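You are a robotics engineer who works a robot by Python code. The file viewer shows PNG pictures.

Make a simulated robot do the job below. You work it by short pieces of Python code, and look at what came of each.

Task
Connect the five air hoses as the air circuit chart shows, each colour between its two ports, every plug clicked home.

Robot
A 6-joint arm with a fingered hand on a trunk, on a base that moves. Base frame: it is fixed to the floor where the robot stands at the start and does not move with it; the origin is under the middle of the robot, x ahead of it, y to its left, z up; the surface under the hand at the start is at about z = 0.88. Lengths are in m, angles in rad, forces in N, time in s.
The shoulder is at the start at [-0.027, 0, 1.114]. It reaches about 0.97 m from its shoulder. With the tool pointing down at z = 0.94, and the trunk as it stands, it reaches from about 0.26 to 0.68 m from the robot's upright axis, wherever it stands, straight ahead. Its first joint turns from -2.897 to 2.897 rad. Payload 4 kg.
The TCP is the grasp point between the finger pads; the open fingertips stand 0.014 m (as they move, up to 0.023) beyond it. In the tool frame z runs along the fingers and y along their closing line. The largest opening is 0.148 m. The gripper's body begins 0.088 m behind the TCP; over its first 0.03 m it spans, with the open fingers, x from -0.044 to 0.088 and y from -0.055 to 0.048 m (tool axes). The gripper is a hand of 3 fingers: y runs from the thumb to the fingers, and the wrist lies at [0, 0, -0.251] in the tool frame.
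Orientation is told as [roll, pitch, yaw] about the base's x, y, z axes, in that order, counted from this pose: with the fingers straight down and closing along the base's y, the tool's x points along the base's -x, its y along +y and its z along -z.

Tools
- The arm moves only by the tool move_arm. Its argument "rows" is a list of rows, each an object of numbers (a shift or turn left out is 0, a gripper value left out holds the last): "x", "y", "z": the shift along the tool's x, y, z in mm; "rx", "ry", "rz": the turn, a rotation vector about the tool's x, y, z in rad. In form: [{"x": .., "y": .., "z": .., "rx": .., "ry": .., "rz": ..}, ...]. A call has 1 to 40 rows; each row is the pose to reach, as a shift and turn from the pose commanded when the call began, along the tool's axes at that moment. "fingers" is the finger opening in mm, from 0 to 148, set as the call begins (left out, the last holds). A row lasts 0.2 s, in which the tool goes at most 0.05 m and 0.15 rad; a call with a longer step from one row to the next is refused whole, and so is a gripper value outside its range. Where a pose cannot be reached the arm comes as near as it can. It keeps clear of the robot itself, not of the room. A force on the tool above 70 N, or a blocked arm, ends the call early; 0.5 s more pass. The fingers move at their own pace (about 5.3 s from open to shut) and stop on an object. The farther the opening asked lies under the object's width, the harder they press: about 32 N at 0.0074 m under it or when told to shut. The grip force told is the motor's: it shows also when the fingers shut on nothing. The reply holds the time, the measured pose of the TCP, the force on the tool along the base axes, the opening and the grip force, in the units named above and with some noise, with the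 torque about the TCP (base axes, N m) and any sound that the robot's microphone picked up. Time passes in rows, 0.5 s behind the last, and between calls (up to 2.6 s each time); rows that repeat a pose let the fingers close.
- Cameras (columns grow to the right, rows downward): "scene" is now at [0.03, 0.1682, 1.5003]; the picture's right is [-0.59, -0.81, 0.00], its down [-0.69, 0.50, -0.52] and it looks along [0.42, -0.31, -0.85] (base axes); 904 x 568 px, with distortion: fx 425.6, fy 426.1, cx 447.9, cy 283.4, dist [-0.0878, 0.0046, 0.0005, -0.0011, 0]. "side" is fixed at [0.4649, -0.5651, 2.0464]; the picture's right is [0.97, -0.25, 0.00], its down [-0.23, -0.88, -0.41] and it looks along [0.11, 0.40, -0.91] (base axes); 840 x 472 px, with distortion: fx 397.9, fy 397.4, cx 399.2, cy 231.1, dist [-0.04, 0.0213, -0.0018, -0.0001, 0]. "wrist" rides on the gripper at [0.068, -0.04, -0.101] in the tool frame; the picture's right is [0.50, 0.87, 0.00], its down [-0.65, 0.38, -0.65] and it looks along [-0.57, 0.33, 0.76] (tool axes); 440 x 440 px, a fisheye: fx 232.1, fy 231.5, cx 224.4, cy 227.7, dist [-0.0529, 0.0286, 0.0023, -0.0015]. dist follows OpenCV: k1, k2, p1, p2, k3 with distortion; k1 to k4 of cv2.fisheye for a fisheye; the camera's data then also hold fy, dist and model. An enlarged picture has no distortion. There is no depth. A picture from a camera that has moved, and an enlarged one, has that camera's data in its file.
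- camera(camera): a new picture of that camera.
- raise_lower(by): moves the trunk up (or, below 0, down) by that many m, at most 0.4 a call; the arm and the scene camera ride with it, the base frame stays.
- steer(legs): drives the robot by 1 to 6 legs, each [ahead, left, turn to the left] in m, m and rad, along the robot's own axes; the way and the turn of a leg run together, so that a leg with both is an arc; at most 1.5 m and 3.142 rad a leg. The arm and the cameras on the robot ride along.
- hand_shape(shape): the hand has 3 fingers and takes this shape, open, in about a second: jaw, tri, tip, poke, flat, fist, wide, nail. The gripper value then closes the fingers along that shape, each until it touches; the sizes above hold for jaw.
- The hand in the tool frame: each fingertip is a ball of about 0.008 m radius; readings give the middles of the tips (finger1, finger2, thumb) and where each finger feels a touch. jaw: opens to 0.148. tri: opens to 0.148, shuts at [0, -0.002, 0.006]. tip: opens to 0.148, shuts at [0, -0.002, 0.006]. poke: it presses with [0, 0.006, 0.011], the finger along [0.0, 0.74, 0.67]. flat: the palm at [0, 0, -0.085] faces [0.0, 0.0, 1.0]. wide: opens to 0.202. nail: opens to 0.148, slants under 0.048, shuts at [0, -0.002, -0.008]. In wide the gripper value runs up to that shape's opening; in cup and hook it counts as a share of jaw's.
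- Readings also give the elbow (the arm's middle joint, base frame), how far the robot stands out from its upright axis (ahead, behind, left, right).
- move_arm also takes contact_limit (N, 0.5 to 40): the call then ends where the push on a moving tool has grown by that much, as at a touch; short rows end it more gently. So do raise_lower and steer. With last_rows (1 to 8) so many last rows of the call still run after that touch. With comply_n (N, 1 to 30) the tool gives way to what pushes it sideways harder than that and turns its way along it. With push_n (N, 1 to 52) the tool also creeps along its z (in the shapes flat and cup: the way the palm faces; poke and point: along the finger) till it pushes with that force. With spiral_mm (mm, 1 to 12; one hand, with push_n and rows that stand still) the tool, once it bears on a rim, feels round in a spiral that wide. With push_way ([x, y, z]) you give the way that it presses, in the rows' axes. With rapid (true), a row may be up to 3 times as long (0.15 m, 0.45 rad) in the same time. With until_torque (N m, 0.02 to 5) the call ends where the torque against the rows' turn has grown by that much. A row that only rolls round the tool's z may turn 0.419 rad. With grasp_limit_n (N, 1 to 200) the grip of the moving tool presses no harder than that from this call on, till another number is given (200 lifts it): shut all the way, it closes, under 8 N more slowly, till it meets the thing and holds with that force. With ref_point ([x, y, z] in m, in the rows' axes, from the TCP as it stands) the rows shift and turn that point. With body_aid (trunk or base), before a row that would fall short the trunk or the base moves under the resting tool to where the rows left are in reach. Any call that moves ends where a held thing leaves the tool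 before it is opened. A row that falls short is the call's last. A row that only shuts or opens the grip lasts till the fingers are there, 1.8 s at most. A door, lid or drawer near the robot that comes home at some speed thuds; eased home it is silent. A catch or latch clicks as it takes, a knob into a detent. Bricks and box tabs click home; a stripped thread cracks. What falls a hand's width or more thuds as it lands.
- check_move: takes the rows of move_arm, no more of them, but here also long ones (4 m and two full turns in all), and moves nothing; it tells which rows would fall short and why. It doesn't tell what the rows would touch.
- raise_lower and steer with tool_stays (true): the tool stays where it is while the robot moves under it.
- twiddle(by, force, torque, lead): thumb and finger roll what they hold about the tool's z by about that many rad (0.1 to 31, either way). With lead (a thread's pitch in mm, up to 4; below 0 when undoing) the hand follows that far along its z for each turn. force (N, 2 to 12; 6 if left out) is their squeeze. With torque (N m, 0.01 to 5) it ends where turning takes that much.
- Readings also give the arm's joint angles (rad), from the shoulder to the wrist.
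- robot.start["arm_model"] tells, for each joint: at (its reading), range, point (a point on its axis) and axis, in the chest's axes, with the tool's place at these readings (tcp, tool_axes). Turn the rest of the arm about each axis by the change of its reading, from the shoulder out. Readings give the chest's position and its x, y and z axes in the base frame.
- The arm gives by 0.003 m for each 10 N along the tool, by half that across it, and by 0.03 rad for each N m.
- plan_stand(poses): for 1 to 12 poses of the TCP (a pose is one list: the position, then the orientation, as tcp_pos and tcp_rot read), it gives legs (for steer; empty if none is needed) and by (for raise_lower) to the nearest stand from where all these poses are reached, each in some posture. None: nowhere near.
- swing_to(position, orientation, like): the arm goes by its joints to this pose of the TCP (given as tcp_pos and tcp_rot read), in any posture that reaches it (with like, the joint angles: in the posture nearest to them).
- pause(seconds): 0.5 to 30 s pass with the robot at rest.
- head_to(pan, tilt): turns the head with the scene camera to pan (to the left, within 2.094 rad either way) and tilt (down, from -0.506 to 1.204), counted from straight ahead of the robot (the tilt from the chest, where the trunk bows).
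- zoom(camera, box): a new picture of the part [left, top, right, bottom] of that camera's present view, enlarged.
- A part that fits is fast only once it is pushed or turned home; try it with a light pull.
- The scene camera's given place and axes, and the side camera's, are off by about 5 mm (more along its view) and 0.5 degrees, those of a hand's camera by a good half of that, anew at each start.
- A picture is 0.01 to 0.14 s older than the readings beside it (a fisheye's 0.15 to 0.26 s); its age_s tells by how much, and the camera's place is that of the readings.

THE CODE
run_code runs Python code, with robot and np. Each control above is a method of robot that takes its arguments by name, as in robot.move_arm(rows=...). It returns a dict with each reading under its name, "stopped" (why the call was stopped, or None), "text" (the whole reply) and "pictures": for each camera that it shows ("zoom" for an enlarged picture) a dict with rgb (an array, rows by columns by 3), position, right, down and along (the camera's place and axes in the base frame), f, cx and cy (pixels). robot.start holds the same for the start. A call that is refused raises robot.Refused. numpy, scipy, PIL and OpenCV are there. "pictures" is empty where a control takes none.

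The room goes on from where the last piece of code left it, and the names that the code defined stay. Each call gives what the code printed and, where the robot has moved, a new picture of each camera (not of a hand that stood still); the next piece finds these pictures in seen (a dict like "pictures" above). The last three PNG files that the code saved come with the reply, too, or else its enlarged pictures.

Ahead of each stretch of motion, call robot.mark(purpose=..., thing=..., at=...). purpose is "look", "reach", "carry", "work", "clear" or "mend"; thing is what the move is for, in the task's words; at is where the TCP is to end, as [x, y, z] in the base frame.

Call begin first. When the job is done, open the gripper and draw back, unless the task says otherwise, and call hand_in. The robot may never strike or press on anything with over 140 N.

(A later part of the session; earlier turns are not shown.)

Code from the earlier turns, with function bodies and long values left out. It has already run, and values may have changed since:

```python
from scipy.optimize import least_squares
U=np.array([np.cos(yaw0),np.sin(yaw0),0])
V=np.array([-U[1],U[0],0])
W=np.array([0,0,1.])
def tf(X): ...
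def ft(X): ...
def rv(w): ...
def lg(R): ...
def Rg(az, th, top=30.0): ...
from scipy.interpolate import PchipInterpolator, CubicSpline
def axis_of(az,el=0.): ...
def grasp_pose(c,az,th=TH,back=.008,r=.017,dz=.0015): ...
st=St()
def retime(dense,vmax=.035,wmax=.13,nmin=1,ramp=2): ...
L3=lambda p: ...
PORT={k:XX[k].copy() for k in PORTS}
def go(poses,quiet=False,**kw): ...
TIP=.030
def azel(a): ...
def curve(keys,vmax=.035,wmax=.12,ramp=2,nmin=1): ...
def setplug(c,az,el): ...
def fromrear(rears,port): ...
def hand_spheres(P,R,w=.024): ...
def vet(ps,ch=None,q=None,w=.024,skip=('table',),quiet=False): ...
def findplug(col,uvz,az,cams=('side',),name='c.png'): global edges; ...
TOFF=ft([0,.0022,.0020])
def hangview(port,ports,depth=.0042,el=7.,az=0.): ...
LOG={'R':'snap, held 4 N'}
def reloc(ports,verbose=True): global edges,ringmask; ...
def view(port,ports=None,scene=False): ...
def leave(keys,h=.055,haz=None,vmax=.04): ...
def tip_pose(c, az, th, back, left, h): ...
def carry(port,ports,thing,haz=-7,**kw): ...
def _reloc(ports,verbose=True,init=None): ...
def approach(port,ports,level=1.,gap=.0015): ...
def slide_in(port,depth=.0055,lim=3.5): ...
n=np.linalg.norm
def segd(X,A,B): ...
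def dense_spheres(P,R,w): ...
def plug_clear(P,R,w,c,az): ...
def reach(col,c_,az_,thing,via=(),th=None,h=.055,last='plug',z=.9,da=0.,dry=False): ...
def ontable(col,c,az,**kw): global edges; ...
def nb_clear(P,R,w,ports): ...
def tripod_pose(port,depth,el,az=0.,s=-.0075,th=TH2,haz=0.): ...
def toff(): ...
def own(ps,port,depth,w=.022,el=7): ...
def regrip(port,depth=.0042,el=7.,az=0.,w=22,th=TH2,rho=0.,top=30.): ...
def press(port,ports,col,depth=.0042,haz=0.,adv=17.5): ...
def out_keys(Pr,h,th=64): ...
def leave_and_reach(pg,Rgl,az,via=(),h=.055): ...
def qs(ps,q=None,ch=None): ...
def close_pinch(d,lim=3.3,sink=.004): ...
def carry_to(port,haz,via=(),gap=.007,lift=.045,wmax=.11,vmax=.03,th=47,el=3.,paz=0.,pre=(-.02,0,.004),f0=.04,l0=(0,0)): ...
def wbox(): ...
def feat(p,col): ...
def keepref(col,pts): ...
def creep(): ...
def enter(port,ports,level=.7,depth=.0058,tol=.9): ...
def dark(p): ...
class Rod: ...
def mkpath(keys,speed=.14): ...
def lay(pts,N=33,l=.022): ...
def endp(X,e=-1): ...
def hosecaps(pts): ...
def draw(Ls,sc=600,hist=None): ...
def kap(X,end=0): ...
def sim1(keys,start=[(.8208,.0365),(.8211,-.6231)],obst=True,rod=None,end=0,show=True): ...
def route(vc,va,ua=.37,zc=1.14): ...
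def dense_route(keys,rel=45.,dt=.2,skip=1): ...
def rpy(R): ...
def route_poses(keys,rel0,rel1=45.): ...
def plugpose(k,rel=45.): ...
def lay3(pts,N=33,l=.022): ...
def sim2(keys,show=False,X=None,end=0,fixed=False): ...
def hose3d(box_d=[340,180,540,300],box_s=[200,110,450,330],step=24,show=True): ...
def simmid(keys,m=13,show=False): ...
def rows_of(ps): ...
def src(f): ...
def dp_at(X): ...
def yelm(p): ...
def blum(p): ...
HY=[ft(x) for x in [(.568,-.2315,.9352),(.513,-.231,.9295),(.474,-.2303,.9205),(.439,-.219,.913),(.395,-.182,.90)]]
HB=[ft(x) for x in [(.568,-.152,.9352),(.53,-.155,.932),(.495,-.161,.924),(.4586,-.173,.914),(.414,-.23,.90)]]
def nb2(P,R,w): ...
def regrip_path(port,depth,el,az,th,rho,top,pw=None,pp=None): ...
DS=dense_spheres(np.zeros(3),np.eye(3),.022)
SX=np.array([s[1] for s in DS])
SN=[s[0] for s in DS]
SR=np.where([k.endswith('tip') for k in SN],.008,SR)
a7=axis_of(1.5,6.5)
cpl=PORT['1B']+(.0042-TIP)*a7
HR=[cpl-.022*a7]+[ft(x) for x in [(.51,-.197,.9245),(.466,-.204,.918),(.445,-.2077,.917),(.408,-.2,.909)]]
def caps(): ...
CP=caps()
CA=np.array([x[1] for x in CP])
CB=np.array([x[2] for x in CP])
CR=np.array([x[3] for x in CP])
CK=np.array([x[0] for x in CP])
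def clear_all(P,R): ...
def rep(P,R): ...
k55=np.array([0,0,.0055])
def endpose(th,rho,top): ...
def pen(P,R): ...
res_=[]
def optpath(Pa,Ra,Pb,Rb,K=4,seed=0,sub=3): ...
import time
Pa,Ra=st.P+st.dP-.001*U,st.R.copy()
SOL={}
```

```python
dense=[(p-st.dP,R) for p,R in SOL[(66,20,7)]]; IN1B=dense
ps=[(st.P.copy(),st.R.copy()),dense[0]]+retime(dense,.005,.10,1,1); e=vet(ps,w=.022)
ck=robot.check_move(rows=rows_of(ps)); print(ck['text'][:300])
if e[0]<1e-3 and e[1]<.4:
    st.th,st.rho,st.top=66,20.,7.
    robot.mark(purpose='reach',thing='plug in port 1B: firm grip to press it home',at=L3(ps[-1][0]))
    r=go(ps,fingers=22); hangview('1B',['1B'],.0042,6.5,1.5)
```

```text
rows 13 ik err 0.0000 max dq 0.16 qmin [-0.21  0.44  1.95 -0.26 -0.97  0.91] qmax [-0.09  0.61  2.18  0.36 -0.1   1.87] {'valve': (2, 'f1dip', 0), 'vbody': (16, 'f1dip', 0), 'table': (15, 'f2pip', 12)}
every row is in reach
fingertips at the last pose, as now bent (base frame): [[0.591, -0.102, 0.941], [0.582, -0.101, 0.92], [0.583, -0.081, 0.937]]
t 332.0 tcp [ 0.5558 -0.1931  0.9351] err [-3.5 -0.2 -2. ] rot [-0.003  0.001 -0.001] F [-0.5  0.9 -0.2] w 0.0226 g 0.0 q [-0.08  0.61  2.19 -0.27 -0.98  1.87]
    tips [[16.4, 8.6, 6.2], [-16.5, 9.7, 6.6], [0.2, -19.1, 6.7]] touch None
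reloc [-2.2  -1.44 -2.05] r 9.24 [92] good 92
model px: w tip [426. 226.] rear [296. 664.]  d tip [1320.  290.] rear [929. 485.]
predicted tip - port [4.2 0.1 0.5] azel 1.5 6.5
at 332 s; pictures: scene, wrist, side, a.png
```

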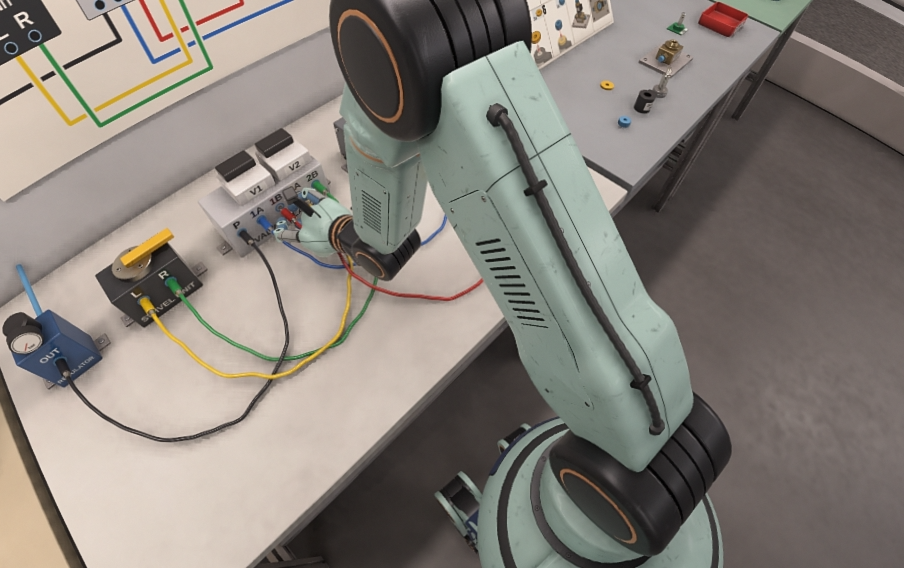

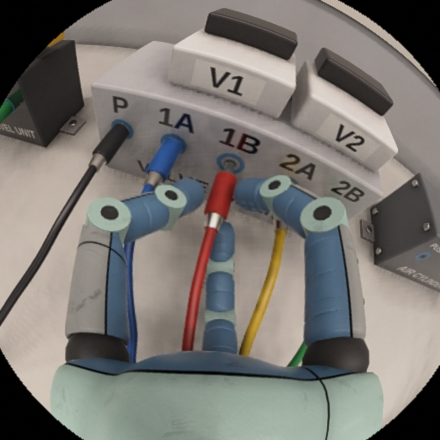

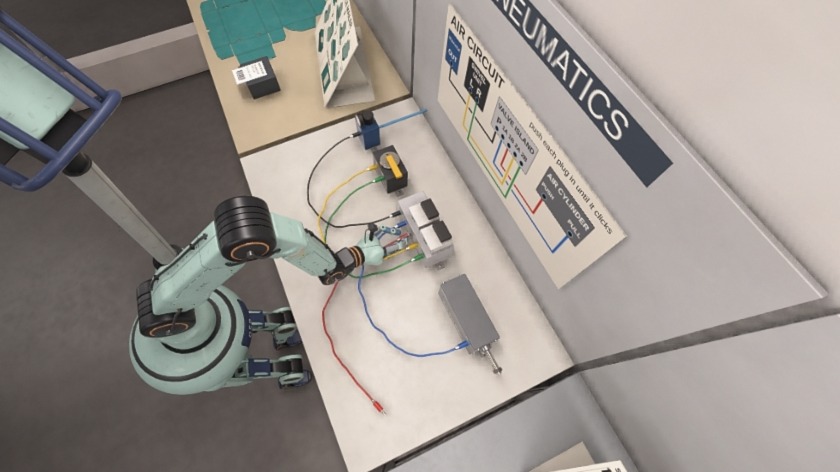

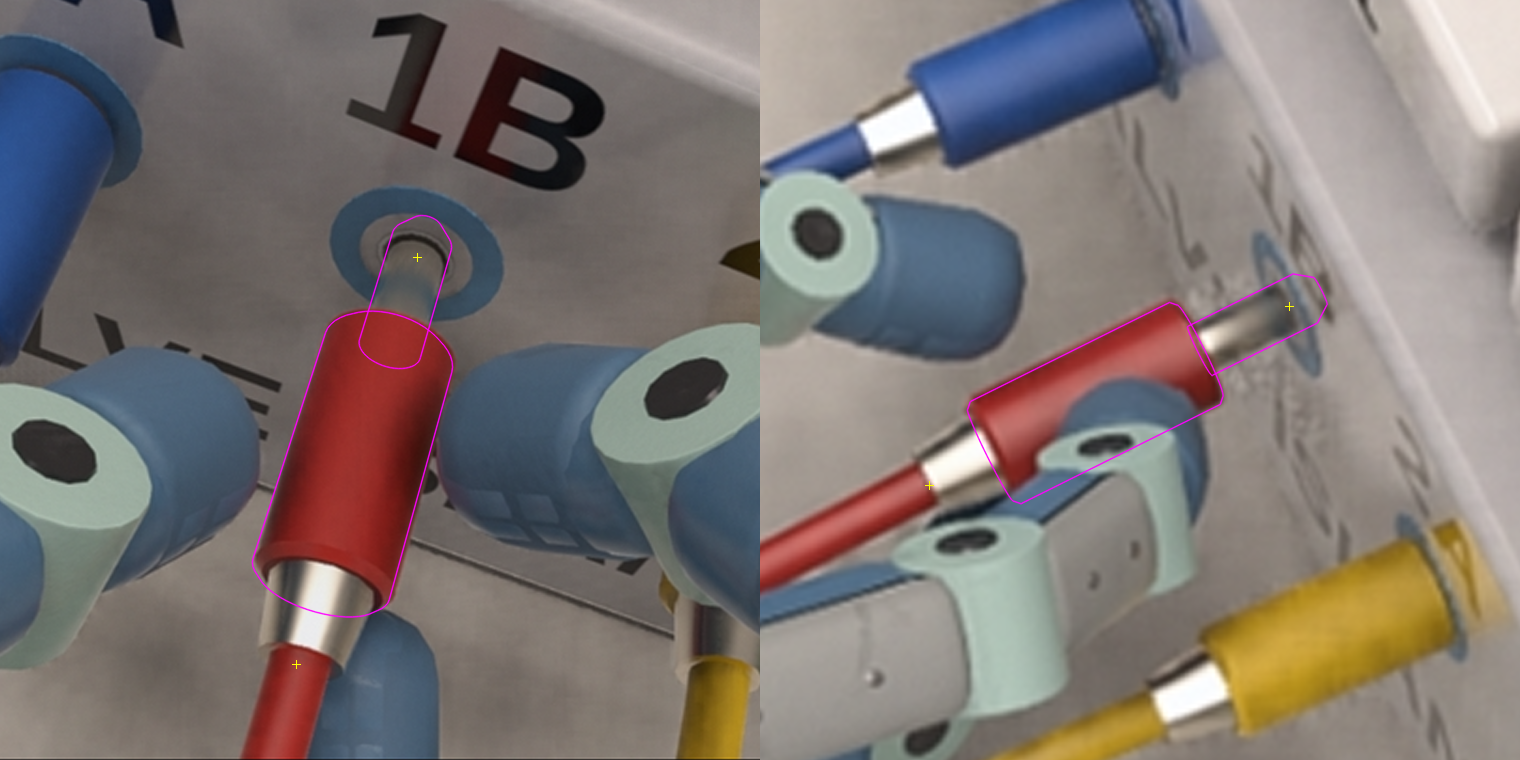

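```python
print(press('1B',['1B'],'red',.0062,adv=18)); print(LOG)
```

```text
t 333.4 tcp [ 0.5571 -0.1908  0.9402] err [-4.6 -0.2 -2.2] rot [-0.004  0.001 -0.001] F [-0.3 -0.2 -0.5] w 0.0133 g 16.3 q [-0.09  0.6   2.18 -0.26 -0.96  1.87]
    tips [[8.0, 5.6, 4.7], [-10.5, 7.3, 4.9], [0.3, -13.0, 5.0]] touch [[0.0051, 0.0035, 0.0064], [-0.0081, 0.0031, 0.0041], [-0.001, -0.0075, 0.0055]]
t 335.4 tcp [ 0.5632 -0.1925  0.9405] err [-0.  -1.8 -1.9] rot [-0.002  0.004  0.   ] F [-5.5 -1.9  0.5] w 0.0139 g 19.9 q [-0.09  0.6   2.16 -0.26 -0.94  1.88]
    tips [[9.0, 6.2, 3.7], [-11.8, 6.8, 5.2], [0.2, -11.8, 5.5]] touch [[0.0049, 0.0033, 0.008], [-0.008, 0.0032, 0.0034], [-0.0006, -0.0076, 0.0045]]
    !! stopped in row 8: the force on the tool changed by as much as was asked; the commanded pose now lies on the row's line, as far along as the tool got
reloc [ 0.46 -1.42  0.75] r 9.41 [29] good 29
model px: w tip [424. 241.] rear [297. 643.]  d tip [1323.  304.] rear [925. 470.]
predicted tip - port [16. -0.  0.] azel -0.0 -0.0
False
{'R': 'snap, held 4 N', '2B': 'snap, pull 6.1 N', 'OUT': 'snap, pull 3.5 N', 'P': 'snap, pull 6.1 N', '1A': 'snap, pull 2.9 N', 'PULL': 'snap, pull 4.9 N', 'L': 'snap, pull 3.2 N', '2A': 'snap, pull 4.8 N'}
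at 335 s; pictures: scene, wrist, side, a.png
```

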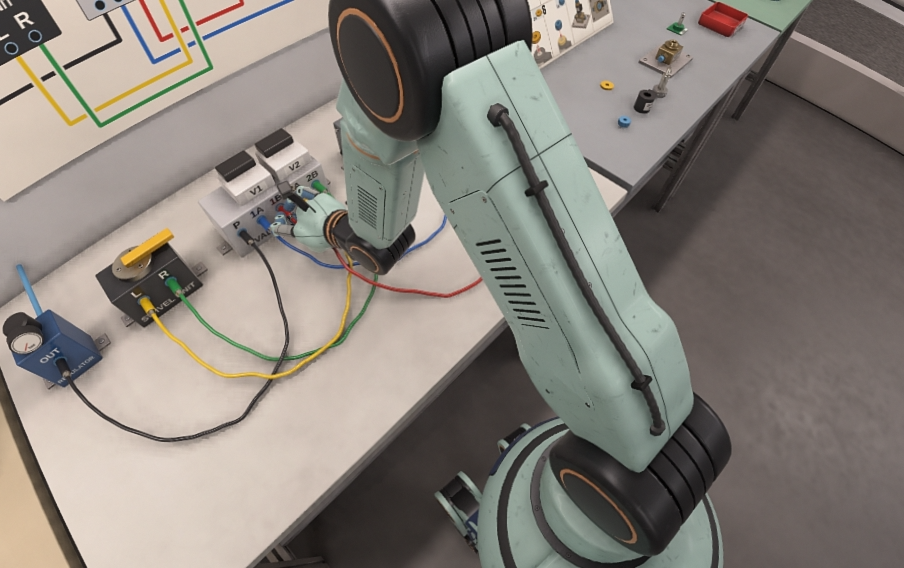

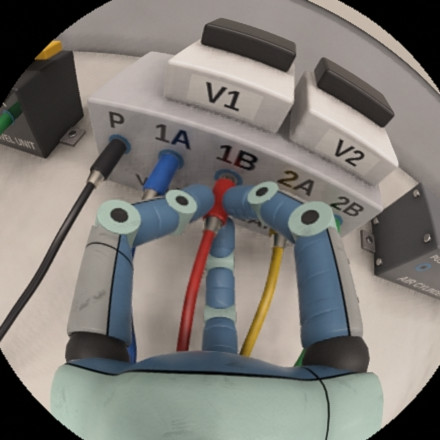

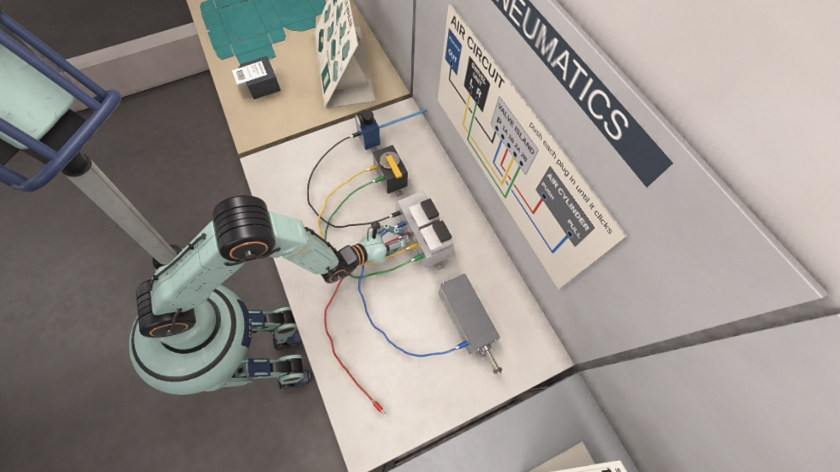

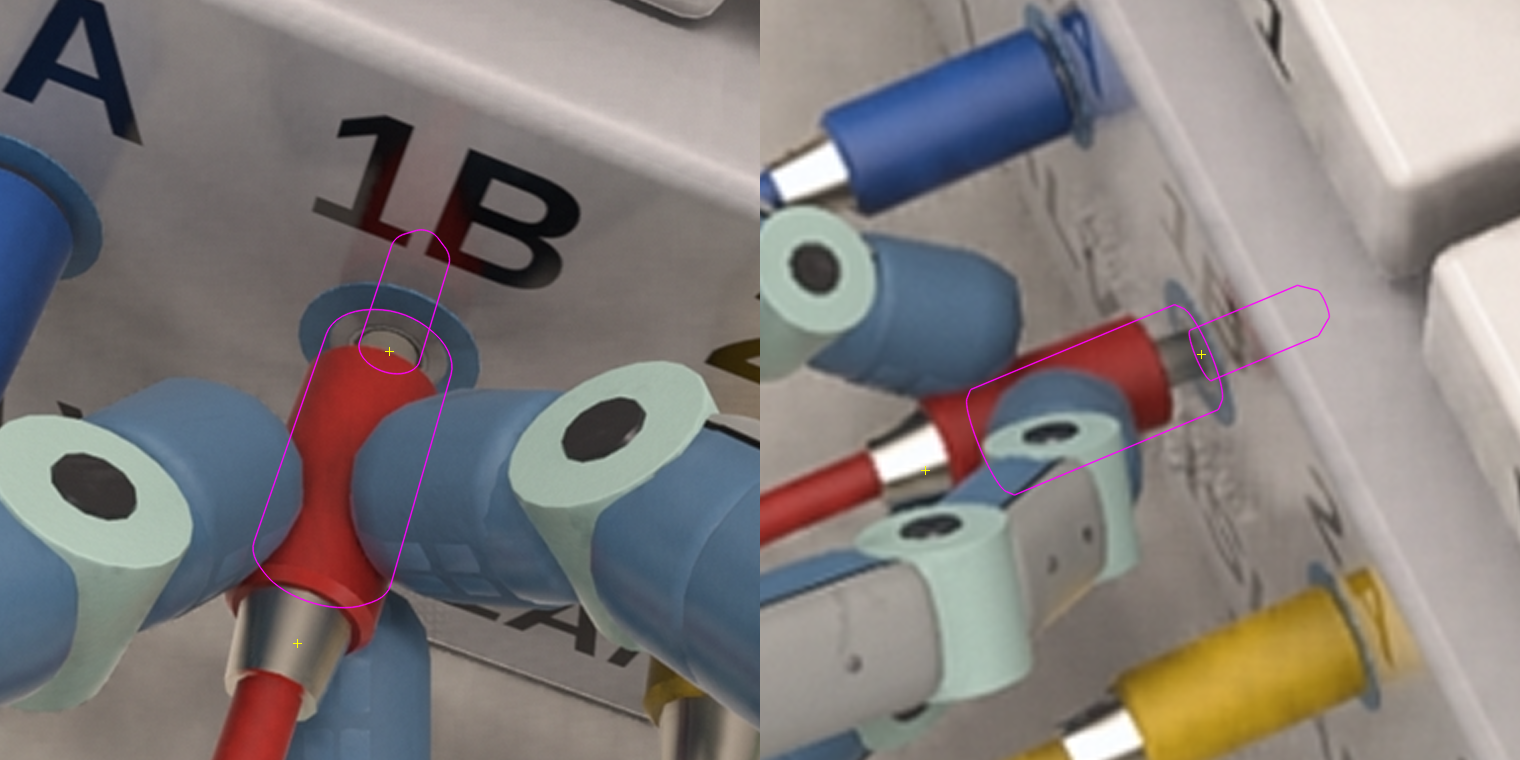

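```python
g=fromrear(dict(w=(272,693),d=(874,475)),'1B'); print(st.last['wrist_torque'],tf(st.last['wrist_torque']),tf(st.P))
```

```text
rear-port [-42.3   1.    1.8] [0.25 0.25] azel [-1.3 -2.5] depth 9.7
[-0.01, -0.02, -0.01] [-0.0133 -0.018  -0.01  ] [ 0.5632 -0.1906  0.9424]
at 335 s; pictures: none, as the robot has not moved
```

```python
OFF=ft([.001,-.0025,-.003])
def press_on(port,col,lat,adv,lim):
    P3,R3=st.P+ft(lat)/1000,st.R.copy()
    robot.mark(purpose='work',thing='press %s hose plug home in %s'%(col,port),at=L3(P3+.006*U))
    r=go([(P3+d*U/1000,R3) for d in np.linspace(1,adv,6)],contact_limit=lim)
    snap='snap' in r['text'] or 'click' in r['text']; Fu=tf(r['contact_force'])[0]
    if snap:
        back=(-Fu*.46+3.1)/1000; P_=st.P.copy()
        robot.mark(purpose='work',thing='light pull on %s hose plug in %s'%(col,port),at=L3(P_-back*U))
        r=go([(P_-back*f*U,R3) for f in [.4,.8,1]]); LOG[port]='snap, pull %.1f N'%tf(r['contact_force'])[0]
    reloc([port]); setplug(PORT[port]+(.016-TIP)*U,0,0); view(port); return snap
print(press_on('1B','red',[0,-.9,-1.1],12,15),LOG)
```

```text
t 336.8 tcp [ 0.5707 -0.1918  0.9407] err [-4.5 -0.2 -0.6] rot [-0.002  0.004  0.001] F [-13.8  -1.3   1.1] w 0.014 g 20.3 q [-0.09  0.61  2.13 -0.27 -0.92  1.88]
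    tips [[9.0, 6.2, 3.7], [-11.8, 6.8, 5.2], [0.2, -11.8, 5.5]] touch [[0.0046, 0.0025, 0.0077], [-0.0087, 0.0037, 0.0034], [-0.0014, -0.0078, 0.0051]]
    !! heard: snap
t 338.0 tcp [ 0.5696 -0.1935  0.9407] err [ 3.9 -2.  -0.6] rot [-0.003 -0.001 -0.001] F [ 1.6 -2.  -0.5] w 0.0139 g 19.7 q [-0.09  0.61  2.14 -0.27 -0.94  1.88]
    tips [[9.0, 6.2, 3.7], [-11.8, 6.8, 5.2], [0.2, -11.8, 5.5]] touch [[0.0052, 0.0026, 0.0069], [-0.0075, 0.0028, 0.0038], [-0.0012, -0.0078, 0.0047]]
reloc [ 2.7 -0.9 -2. ] r 9.45 [0] good 0
model px: w tip [424. 241.] rear [296. 645.]  d tip [1323.  304.] rear [925. 470.]
predicted tip - port [16. -0.  0.] azel -0.0 -0.0
True {'R': 'snap, held 4 N', '2B': 'snap, pull 6.1 N', 'OUT': 'snap, pull 3.5 N', 'P': 'snap, pull 6.1 N', '1A': 'snap, pull 2.9 N', 'PULL': 'snap, pull 4.9 N', 'L': 'snap, pull 3.2 N', '2A': 'snap, pull 4.8 N', '1B': 'snap, pull 1.6 N'}
at 338 s; pictures: scene, wrist, side, a.png
```

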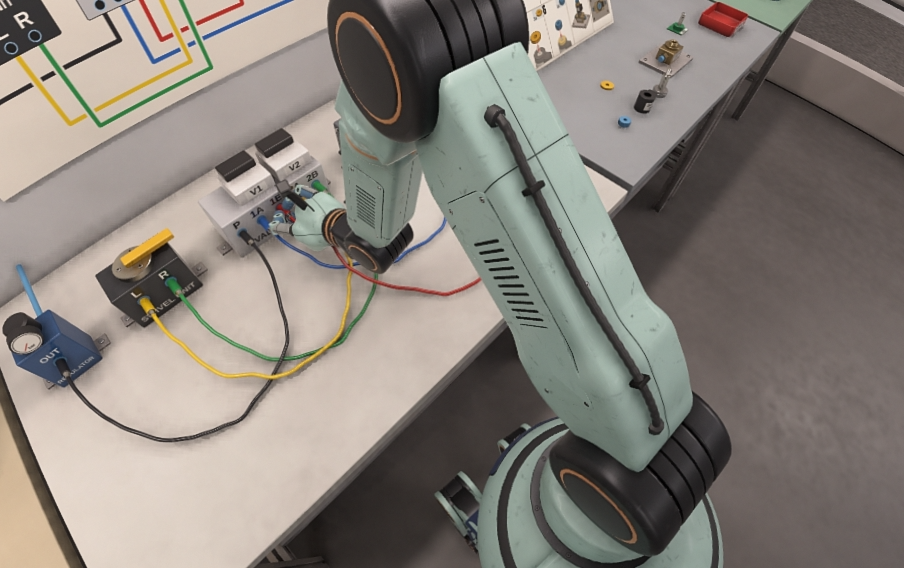

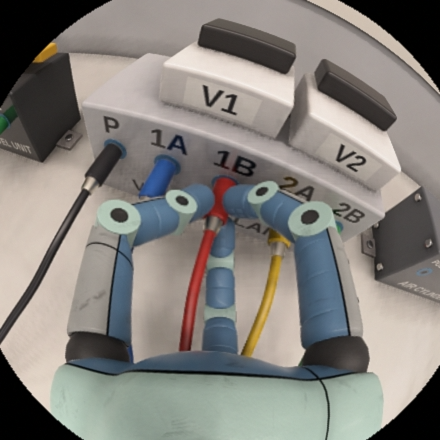

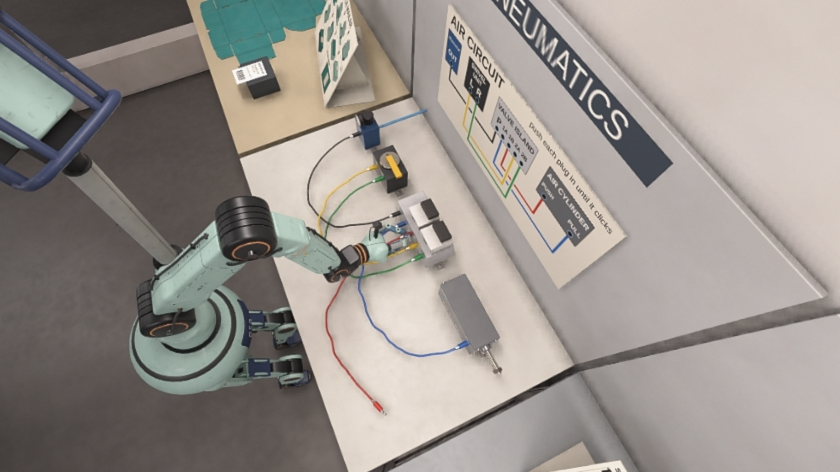

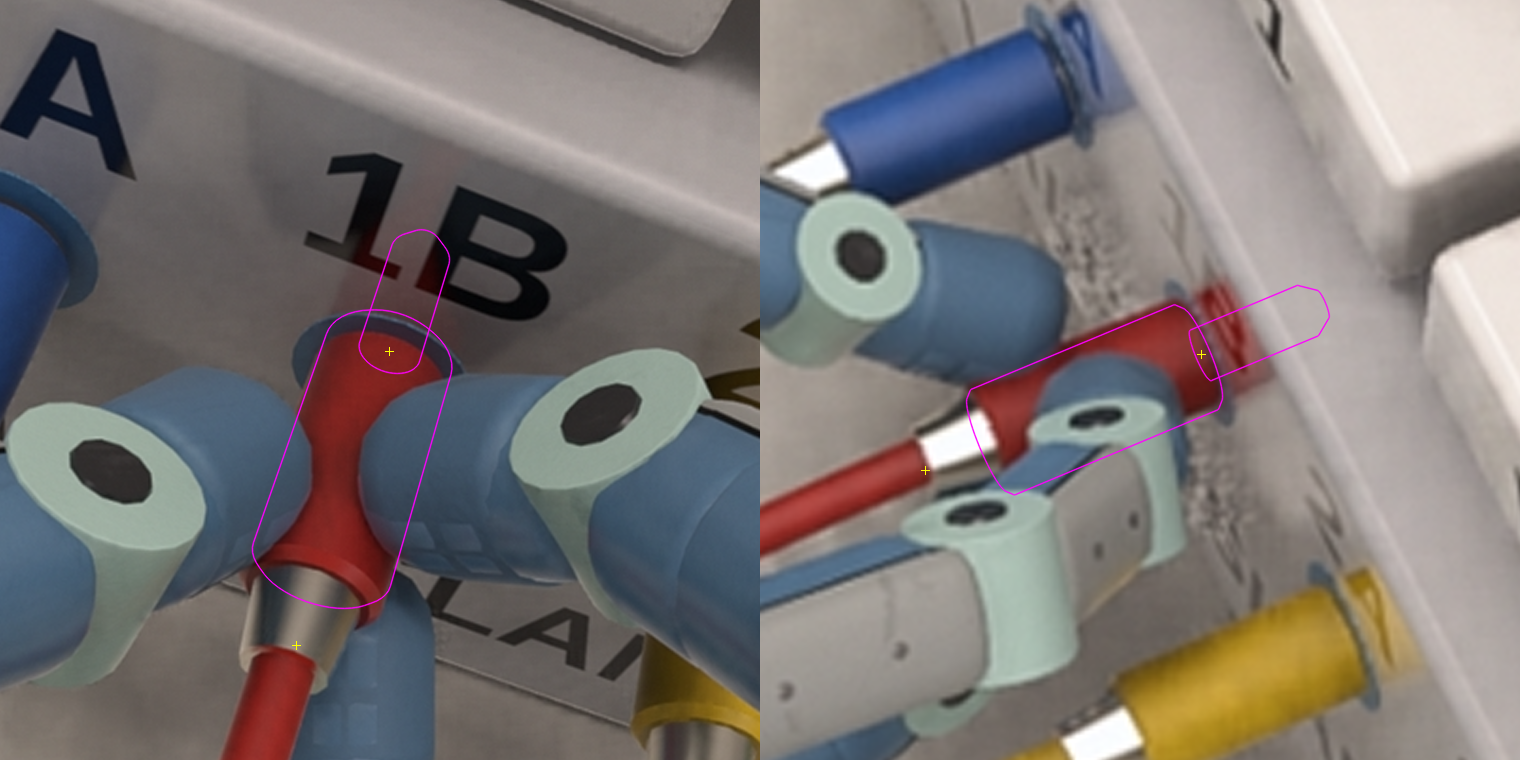

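```python
robot.mark(purpose='work',thing='light pull on red hose plug in 1B',at=L3(st.P-.0016*U))
r=go([(st.P-.0016*U,st.R)]*2); LOG['1B']='snap, pull %.1f N'%tf(r['contact_force'])[0]
view('1B')
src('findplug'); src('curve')
```

```text
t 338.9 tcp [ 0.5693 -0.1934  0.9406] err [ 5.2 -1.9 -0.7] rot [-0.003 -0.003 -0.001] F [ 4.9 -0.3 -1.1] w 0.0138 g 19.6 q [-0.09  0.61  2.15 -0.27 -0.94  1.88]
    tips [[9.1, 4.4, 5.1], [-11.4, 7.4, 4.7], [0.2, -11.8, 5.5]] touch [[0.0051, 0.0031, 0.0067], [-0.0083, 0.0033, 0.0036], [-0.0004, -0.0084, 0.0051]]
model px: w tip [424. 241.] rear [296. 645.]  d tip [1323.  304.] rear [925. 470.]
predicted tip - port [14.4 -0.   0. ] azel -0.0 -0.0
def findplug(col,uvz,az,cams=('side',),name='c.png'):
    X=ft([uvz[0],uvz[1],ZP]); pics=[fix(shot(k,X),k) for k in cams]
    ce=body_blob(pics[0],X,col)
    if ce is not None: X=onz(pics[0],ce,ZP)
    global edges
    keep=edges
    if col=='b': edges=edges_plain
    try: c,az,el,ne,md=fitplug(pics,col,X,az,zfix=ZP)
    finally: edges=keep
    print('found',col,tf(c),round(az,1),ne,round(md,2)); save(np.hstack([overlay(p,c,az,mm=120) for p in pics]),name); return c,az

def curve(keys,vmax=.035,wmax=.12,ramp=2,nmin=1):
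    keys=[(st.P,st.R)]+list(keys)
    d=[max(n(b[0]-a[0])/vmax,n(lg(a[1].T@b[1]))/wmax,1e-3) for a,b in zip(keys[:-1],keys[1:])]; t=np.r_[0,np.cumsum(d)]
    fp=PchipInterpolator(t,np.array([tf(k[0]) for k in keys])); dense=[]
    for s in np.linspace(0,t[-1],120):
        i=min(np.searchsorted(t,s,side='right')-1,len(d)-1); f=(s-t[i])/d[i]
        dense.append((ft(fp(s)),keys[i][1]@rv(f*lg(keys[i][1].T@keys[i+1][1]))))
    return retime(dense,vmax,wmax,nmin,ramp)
at 339 s; pictures: scene, wrist, side, a.png
```

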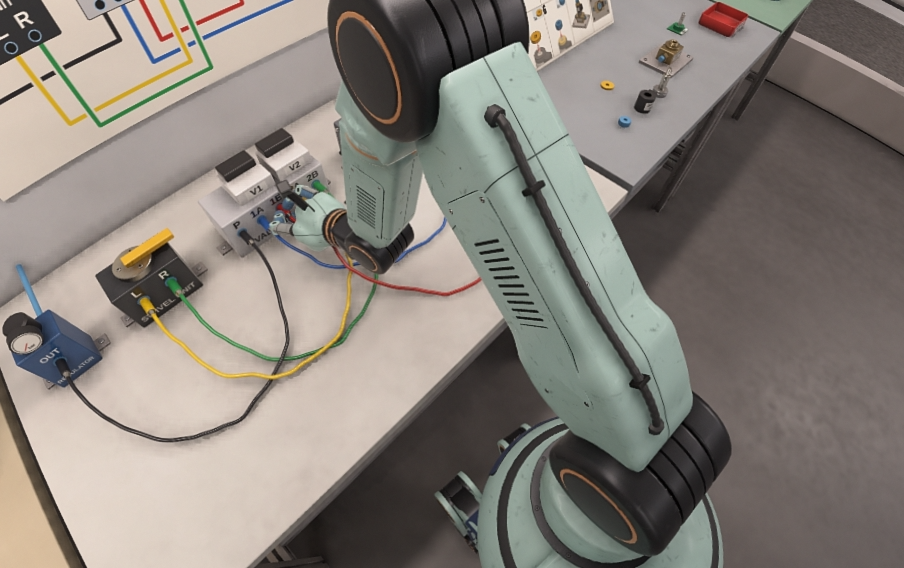

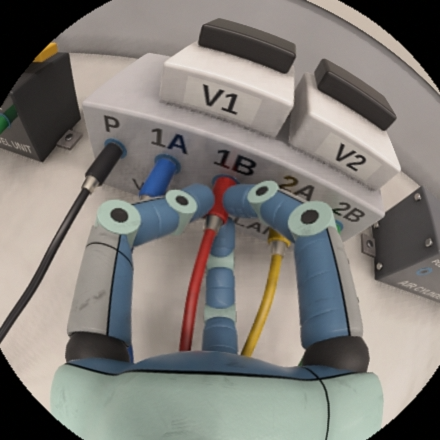

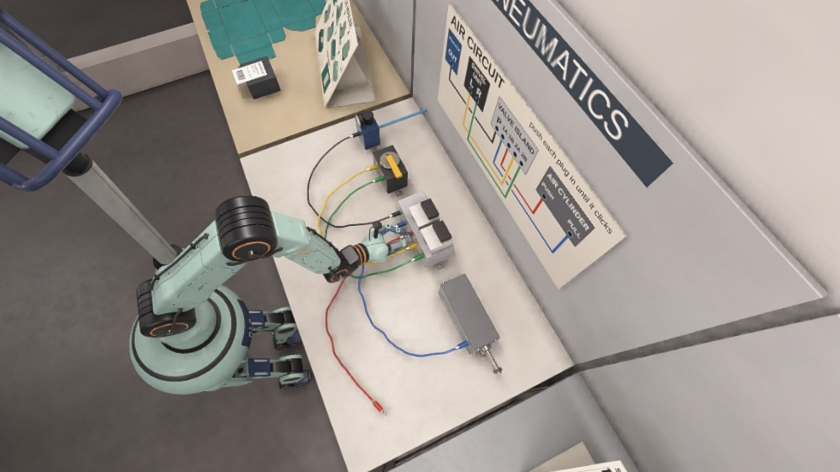

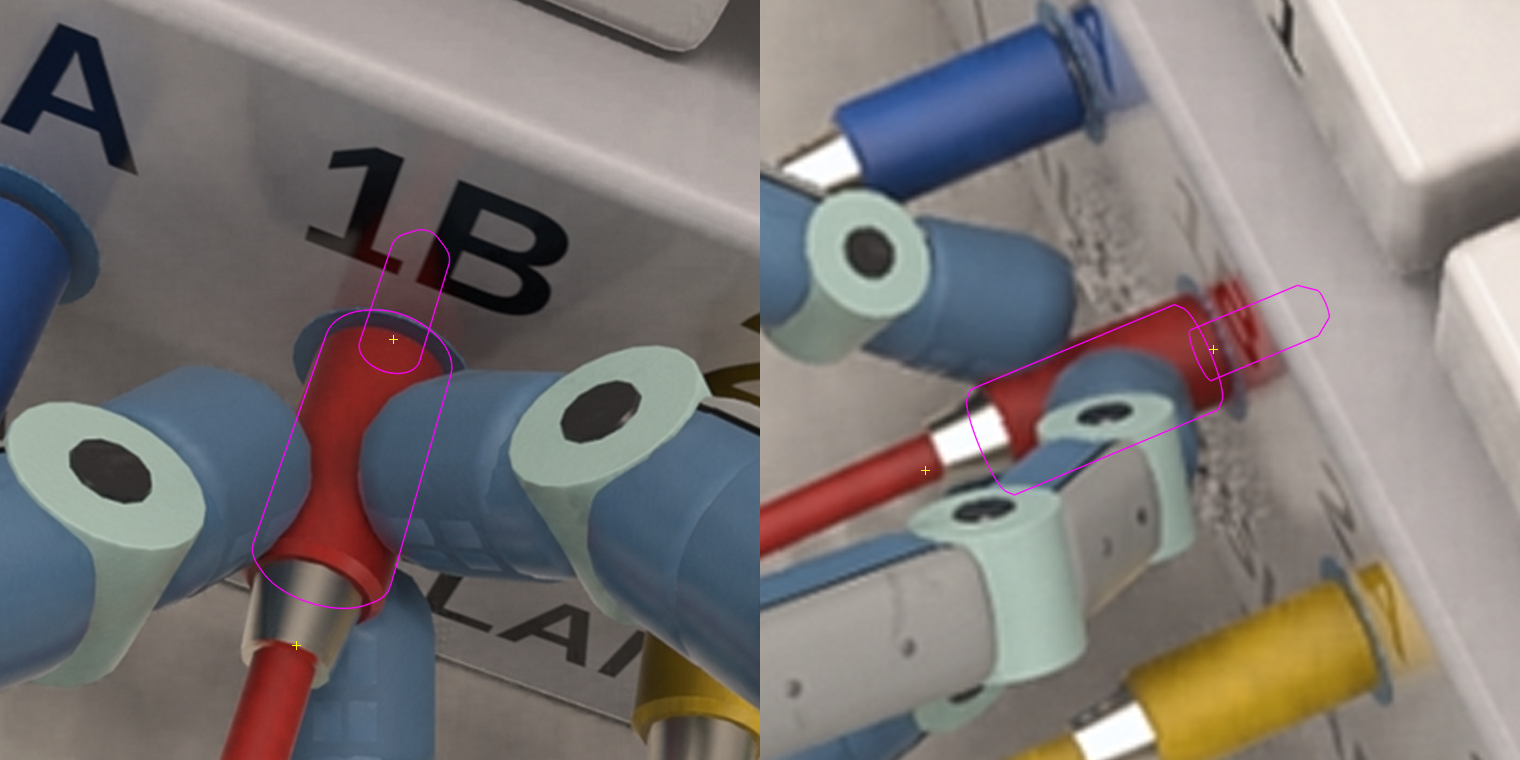

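```python
OFF=ft([.003,-.0024,-.0028]); st.dP=dp_at(PORT['1B'])
cR,azR=findplug('r',(.312,-.595),-75)
hose3d([310,235,430,425],[300,230,500,360],step=14,show=False);
# way out
a7=axis_of(0,0); cpl=PORT['1B']+(.016-TIP)*a7
HR=[cpl-.022*a7]+[ft(x) for x in [(.52,-.195,.932),(.478,-.204,.925),(.457,-.2077,.921),(.42,-.203,.911)]]
CP=caps(); CA=np.array([x[1] for x in CP]); CB=np.array([x[2] for x in CP]); CR=np.array([x[3] for x in CP]); CK=np.array([x[0] for x in CP])
DS=dense_spheres(np.zeros(3),np.eye(3),.024); SX=np.array([s[1] for s in DS])
Pr=st.P+.002*U; Pa,Ra=Pr+st.dP,st.R.copy(); Rb=Rg(-8,55,27); Pb=PORT['1B']-.05*U+.04*W-.006*V
best=min([optpath(Pa,Ra,Pb,Rb,K=3,seed=s) for s in range(3)],key=lambda x:x[0]); OUTP=best[1]; print(best[0])
for p,R in OUTP[::6]: print('   ',(tf(p+R@k55-PORT['1B'])*1e3).round(1),np.round(azel(R[:,2])),rep(p,R))
```

```text
found r [ 0.3076 -0.5988  0.888 ] -69.1 [82] 0.05
314 234 scene [[0.2538, -0.3471, 0.883]] wrist []
342 136 scene [[0.326, -0.2519, 0.89]] wrist []
1.7077401646488102
    [-20.6  -0.    2.1] [  9. -22.] [(3.6, 'thtip+'), (1.8, 'f2base'), (0.3, 'f2base')]
    [-24.1  -1.4   4.2] [  4. -26.] [(4.9, 'thdip'), (5.7, 'f2pip+'), (1.5, 'f2pip+')]
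    [-27.2  -2.5   6.8] [  0. -28.] [(5.9, 'thdip'), (3.5, 'f2pip'), (1.7, 'f2tip')]
    [-30.   -3.    9.7] [ -2. -30.] [(7.3, 'thtip+'), (1.2, 'f2pip'), (1.5, 'f2tip')]
    [-32.6  -3.2  13.2] [ -4. -32.] [(9.3, 'thtip+'), (2.3, 'f2pip'), (1.4, 'f2tip')]
    [-35.   -3.5  17. ] [ -6. -33.] [(11.6, 'thtip+'), (5.9, 'f2pip'), (2.8, 'f2tip')]
    [-37.2  -4.   20.8] [ -7. -33.] [(14.1, 'thdip'), (7.2, 'f2dip'), (6.0, 'f2tip')]
    [-39.4  -4.6  24.7] [ -7. -34.] [(16.4, 'thdip'), (9.0, 'f2dip'), (10.2, 'f2tip')]
    [-41.5  -5.3  28.7] [ -8. -34.] [(18.8, 'thdip'), (12.6, 'f2dip'), (14.8, 'f2tip')]
    [-43.5  -5.9  32.7] [ -8. -35.] [(21.3, 'thdip'), (17.2, 'f2dip'), (18.6, 'thtip')]
    [-45.5  -6.6  36.8] [ -8. -35.] [(24.1, 'thdip'), (22.5, 'f2dip'), (21.5, 'thtip')]
at 339 s; pictures: c.png
```

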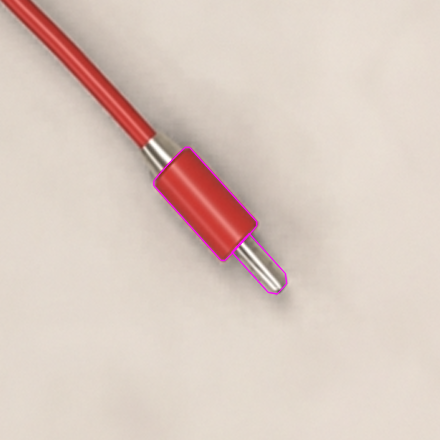

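```python
pg,_=grasp_pose(cR-dp_at(cR)-.008*axis_of(azR),azR,53,back=0); pg[2]=.9008; Rgl=Rg(azR+1.8,53,27)
P_,R_=st.P.copy(),st.R.copy(); dense=[(p-st.dP,R) for p,R in OUTP]
st.P,st.R=dense[-1]
tail=curve([(ft([.45,-.33,1.0]),Rg(-28,54,27)),(pg-.03*axis_of(azR)+.04*W,Rgl),(pg,Rgl)],vmax=.002,wmax=.01,ramp=0); st.P,st.R=P_,R_
def retime2(dense,vs,ws,ramp=3):
    d=np.array([max(n(b[0]-a[0])/v,n(lg(a[1].T@b[1]))/w) for a,b,v,w in zip(dense[:-1],dense[1:],vs,ws)]); L=np.r_[0,np.cumsum(d)]; N=1
    while True:
        w=np.array([min(1,(i+1)/2,(N-i)/(ramp+1)) for i in range(N)])
        if w.sum()>=L[-1]: break
        N+=1
    out=[]
    for s in np.cumsum(w)/w.sum()*L[-1]:
        x=np.interp(s,L,np.arange(len(L))); i=min(int(x),len(dense)-2); f=x-i; a,b=dense[i],dense[i+1]
        out.append((a[0]+f*(b[0]-a[0]),a[1]@rv(f*lg(a[1].T@b[1]))))
    out[-1]=dense[-1]; return out
al=dense+tail; dist=np.array([n(p-dense[0][0]) for p,_ in al])
psR=retime2(al,np.interp(dist,[0,.02,.06,.12],[.007,.009,.022,.04]),[.12]*len(al)); e=vet(psR)
print(robot.check_move(rows=rows_of(psR))['text'][:200])
# carry
st.P,st.R=psR[-1]; PSI=-1.
fin=tf(PORT['PUSH']-.008*U-TIP*axis_of(0,2)-dp_at(PORT['PUSH'])); t_=tf(cR-dp_at(cR))
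keysR=[(t_[0],t_[1],.89,azR,0),(t_[0]+.006,t_[1]+.004,.93,azR+4,3),(.47,-.51,.98,-20,4),(.545,-.42,.962,-3,2),tuple(fin)+(0,2)]
pc=retime(route_poses(keysR,53,45),.028,.10,1,3); e2=vet(pc,q=e[3],w=.012); st.P,st.R=P_,R_
```

```text
rows 23 ik err 0.0000 max dq 0.20 qmin [-0.24  0.19  2.17 -0.18 -0.89  0.83] qmax [ 0.46  0.57  2.52  0.64 -0.55  1.82] {'valve': (10, 'f1tip', 0), 'vbody': (30, 'f1tip', 0), 'table': (11, 'f2pip', 22)}
every row is in reach
fingertips at the last pose, as now bent (base frame): [[0.405, -0.541, 0.905], [0.39, -0.539, 0.891], [0.409, -0.527, 0.892]]
rows 18 ik err 0.0000 max dq 0.19 qmin [ 0.31  0.31  1.92 -1.16 -0.75  1.02] qmax [ 0.51  0.51  2.35  0.57 -0.37  1.93] {'cyl': (28, 'f1tip', 17), 'table': (17, 'f2pip', 0)}
at 339 s; pictures: scene, wrist, side
```

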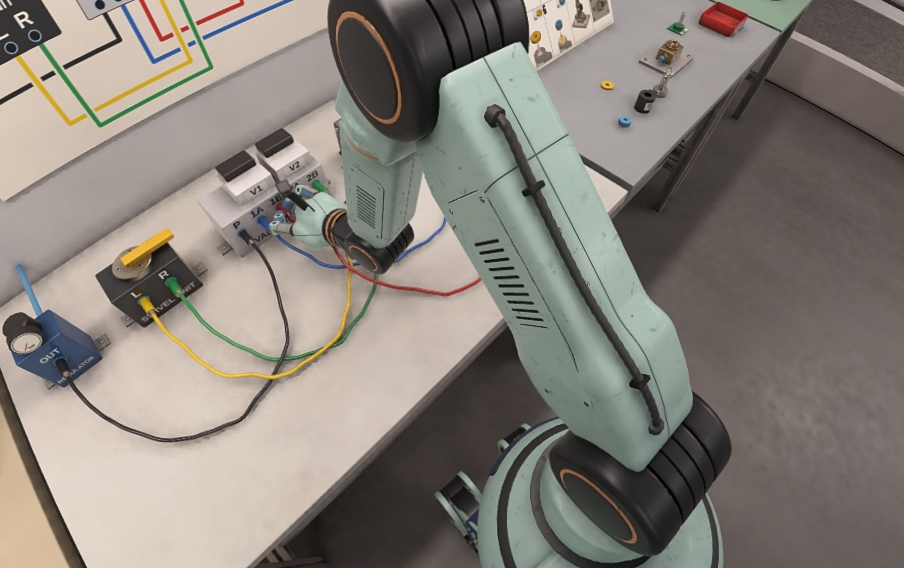

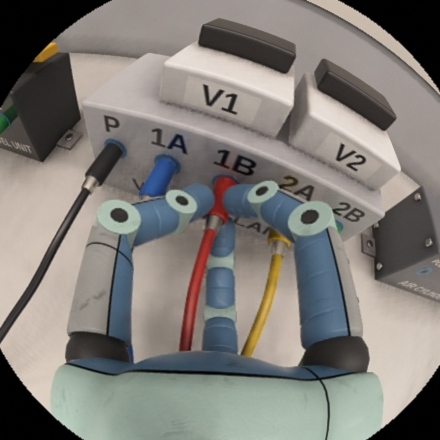

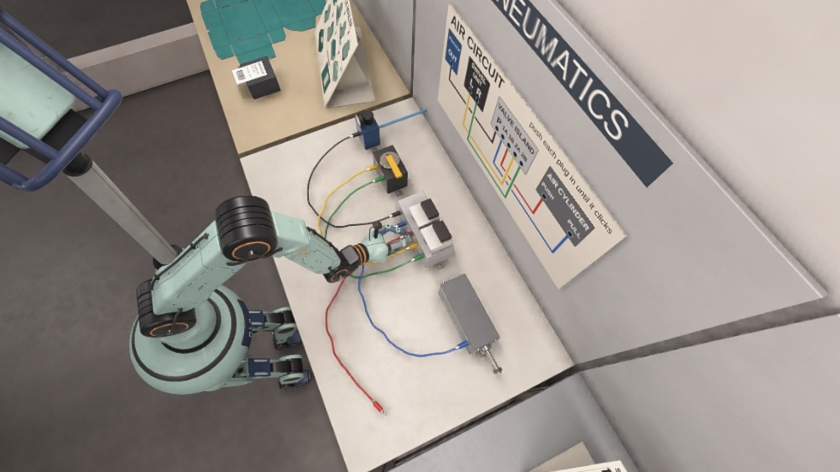

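```python
robot.mark(purpose='clear',thing='red hose plug in port 1B',at=L3(dense[-1][0]))
r=go([(Pr,st.R)]*2,fingers=24,grasp_limit_n=5)
robot.mark(purpose='reach',thing='right plug of the red hose',at=L3(pg))
r=go(psR); st.rho,st.top=0.,30.; st.dP=dp_at(cR)
```

```text
t 339.8 tcp [ 0.5691 -0.1916  0.9385] err [ 2.9 -0.  -2.8] rot [-0.004  0.002 -0.002] F [-0.7 -0.3  0.4] w 0.0216 g 0.0 q [-0.09  0.61  2.15 -0.27 -0.94  1.88]
    tips [[12.5, 8.1, 4.5], [-14.8, 9.2, 5.9], [0.1, -16.8, 4.8]] touch None
t 344.7 tcp [ 0.3012 -0.5932  0.8999] err [ 2.8 -2.4 -0.9] rot [-0.005 -0.005  0.002] F [-0.8 -0.6  0.4] w 0.0243 g 0.0 q [ 0.47  0.54  2.3   0.57 -0.76  1.06]
    tips [[17.5, 9.7, 5.5], [-16.2, 10.4, 4.0], [0.1, -19.7, 5.5]] touch [None, [-0.024, 0.009, 0.0107], None]
at 345 s; pictures: scene, wrist, side
```

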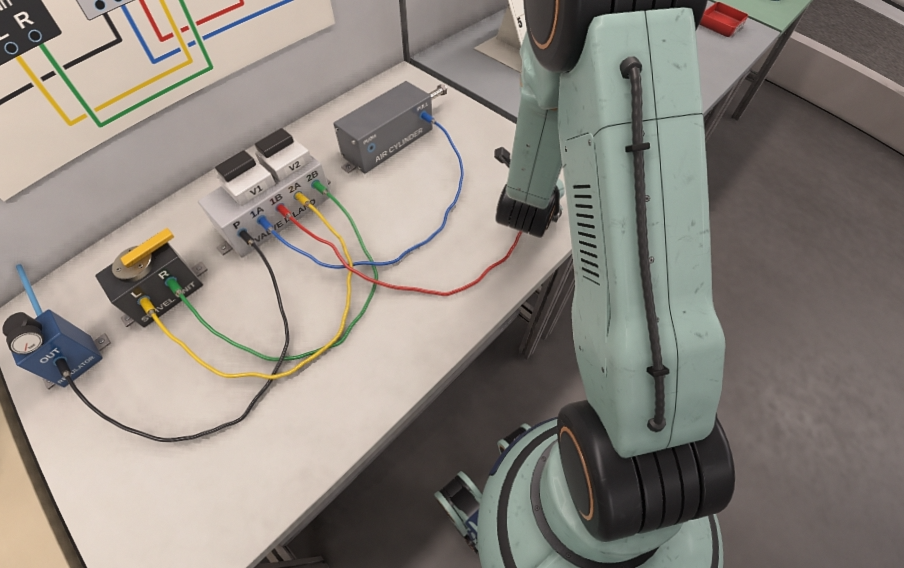

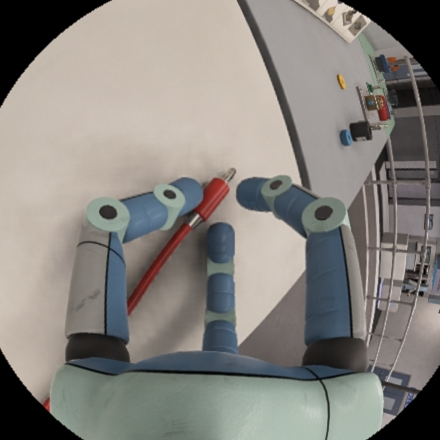

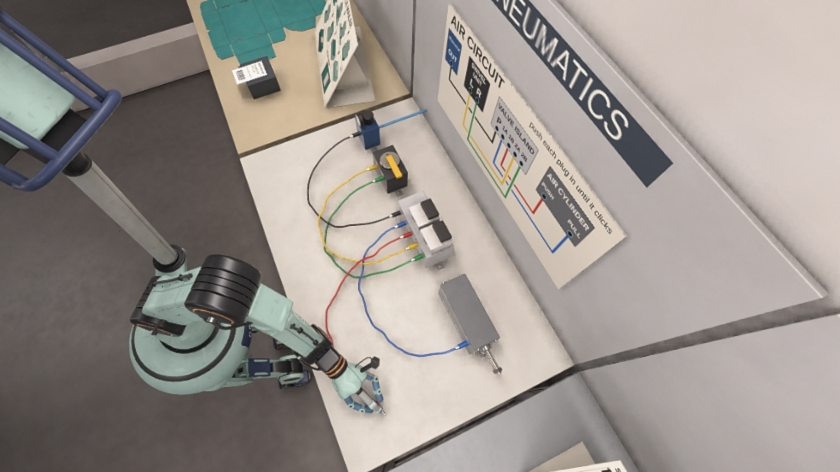

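```python
c,az,d=ontable('r',cR-st.dP,azR,z=st.P[2]-.012)
```

```text
on table [ 0.3048 -0.5953  0.8888] -70.7 [64] 0.06 hand should go: along -1.0 left 4.7
at 345 s; pictures: c.png
```

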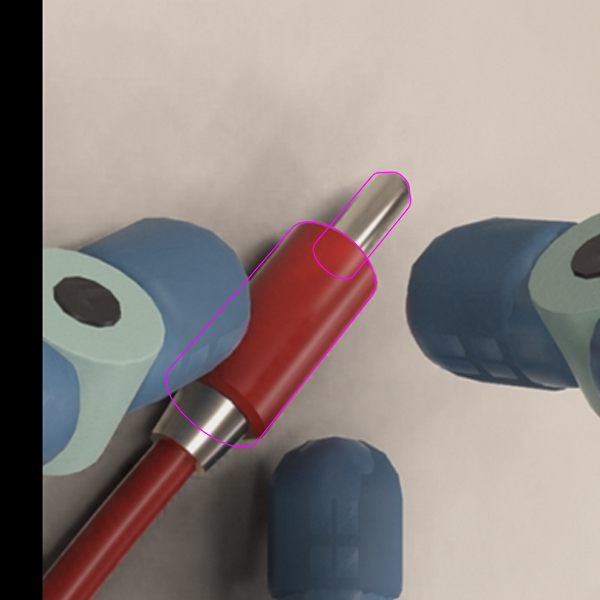

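```python
robot.mark(purpose='reach',thing='right plug of the red hose',at=L3(st.P+d*.75-.003*W))
ok=close_pinch(d*.75,sink=.003)
```

```text
t 345.8 tcp [ 0.3043 -0.5905  0.8979] err [ 2.9 -1.8  0.1] rot [-0.005 -0.006  0.002] F [0.4 0.6 2.3] w 0.0166 g 3.0 q [ 0.45  0.55  2.3   0.58 -0.76  1.06]
    tips [[9.3, 5.4, 4.1], [-12.6, 9.1, 4.8], [-0.3, -13.8, 4.8]] touch [None, [-0.0101, 0.0032, 0.0047], [-0.0043, -0.0108, 0.0087]]
pinch dist 26.0 ok True
at 346 s; pictures: scene, wrist, side
```

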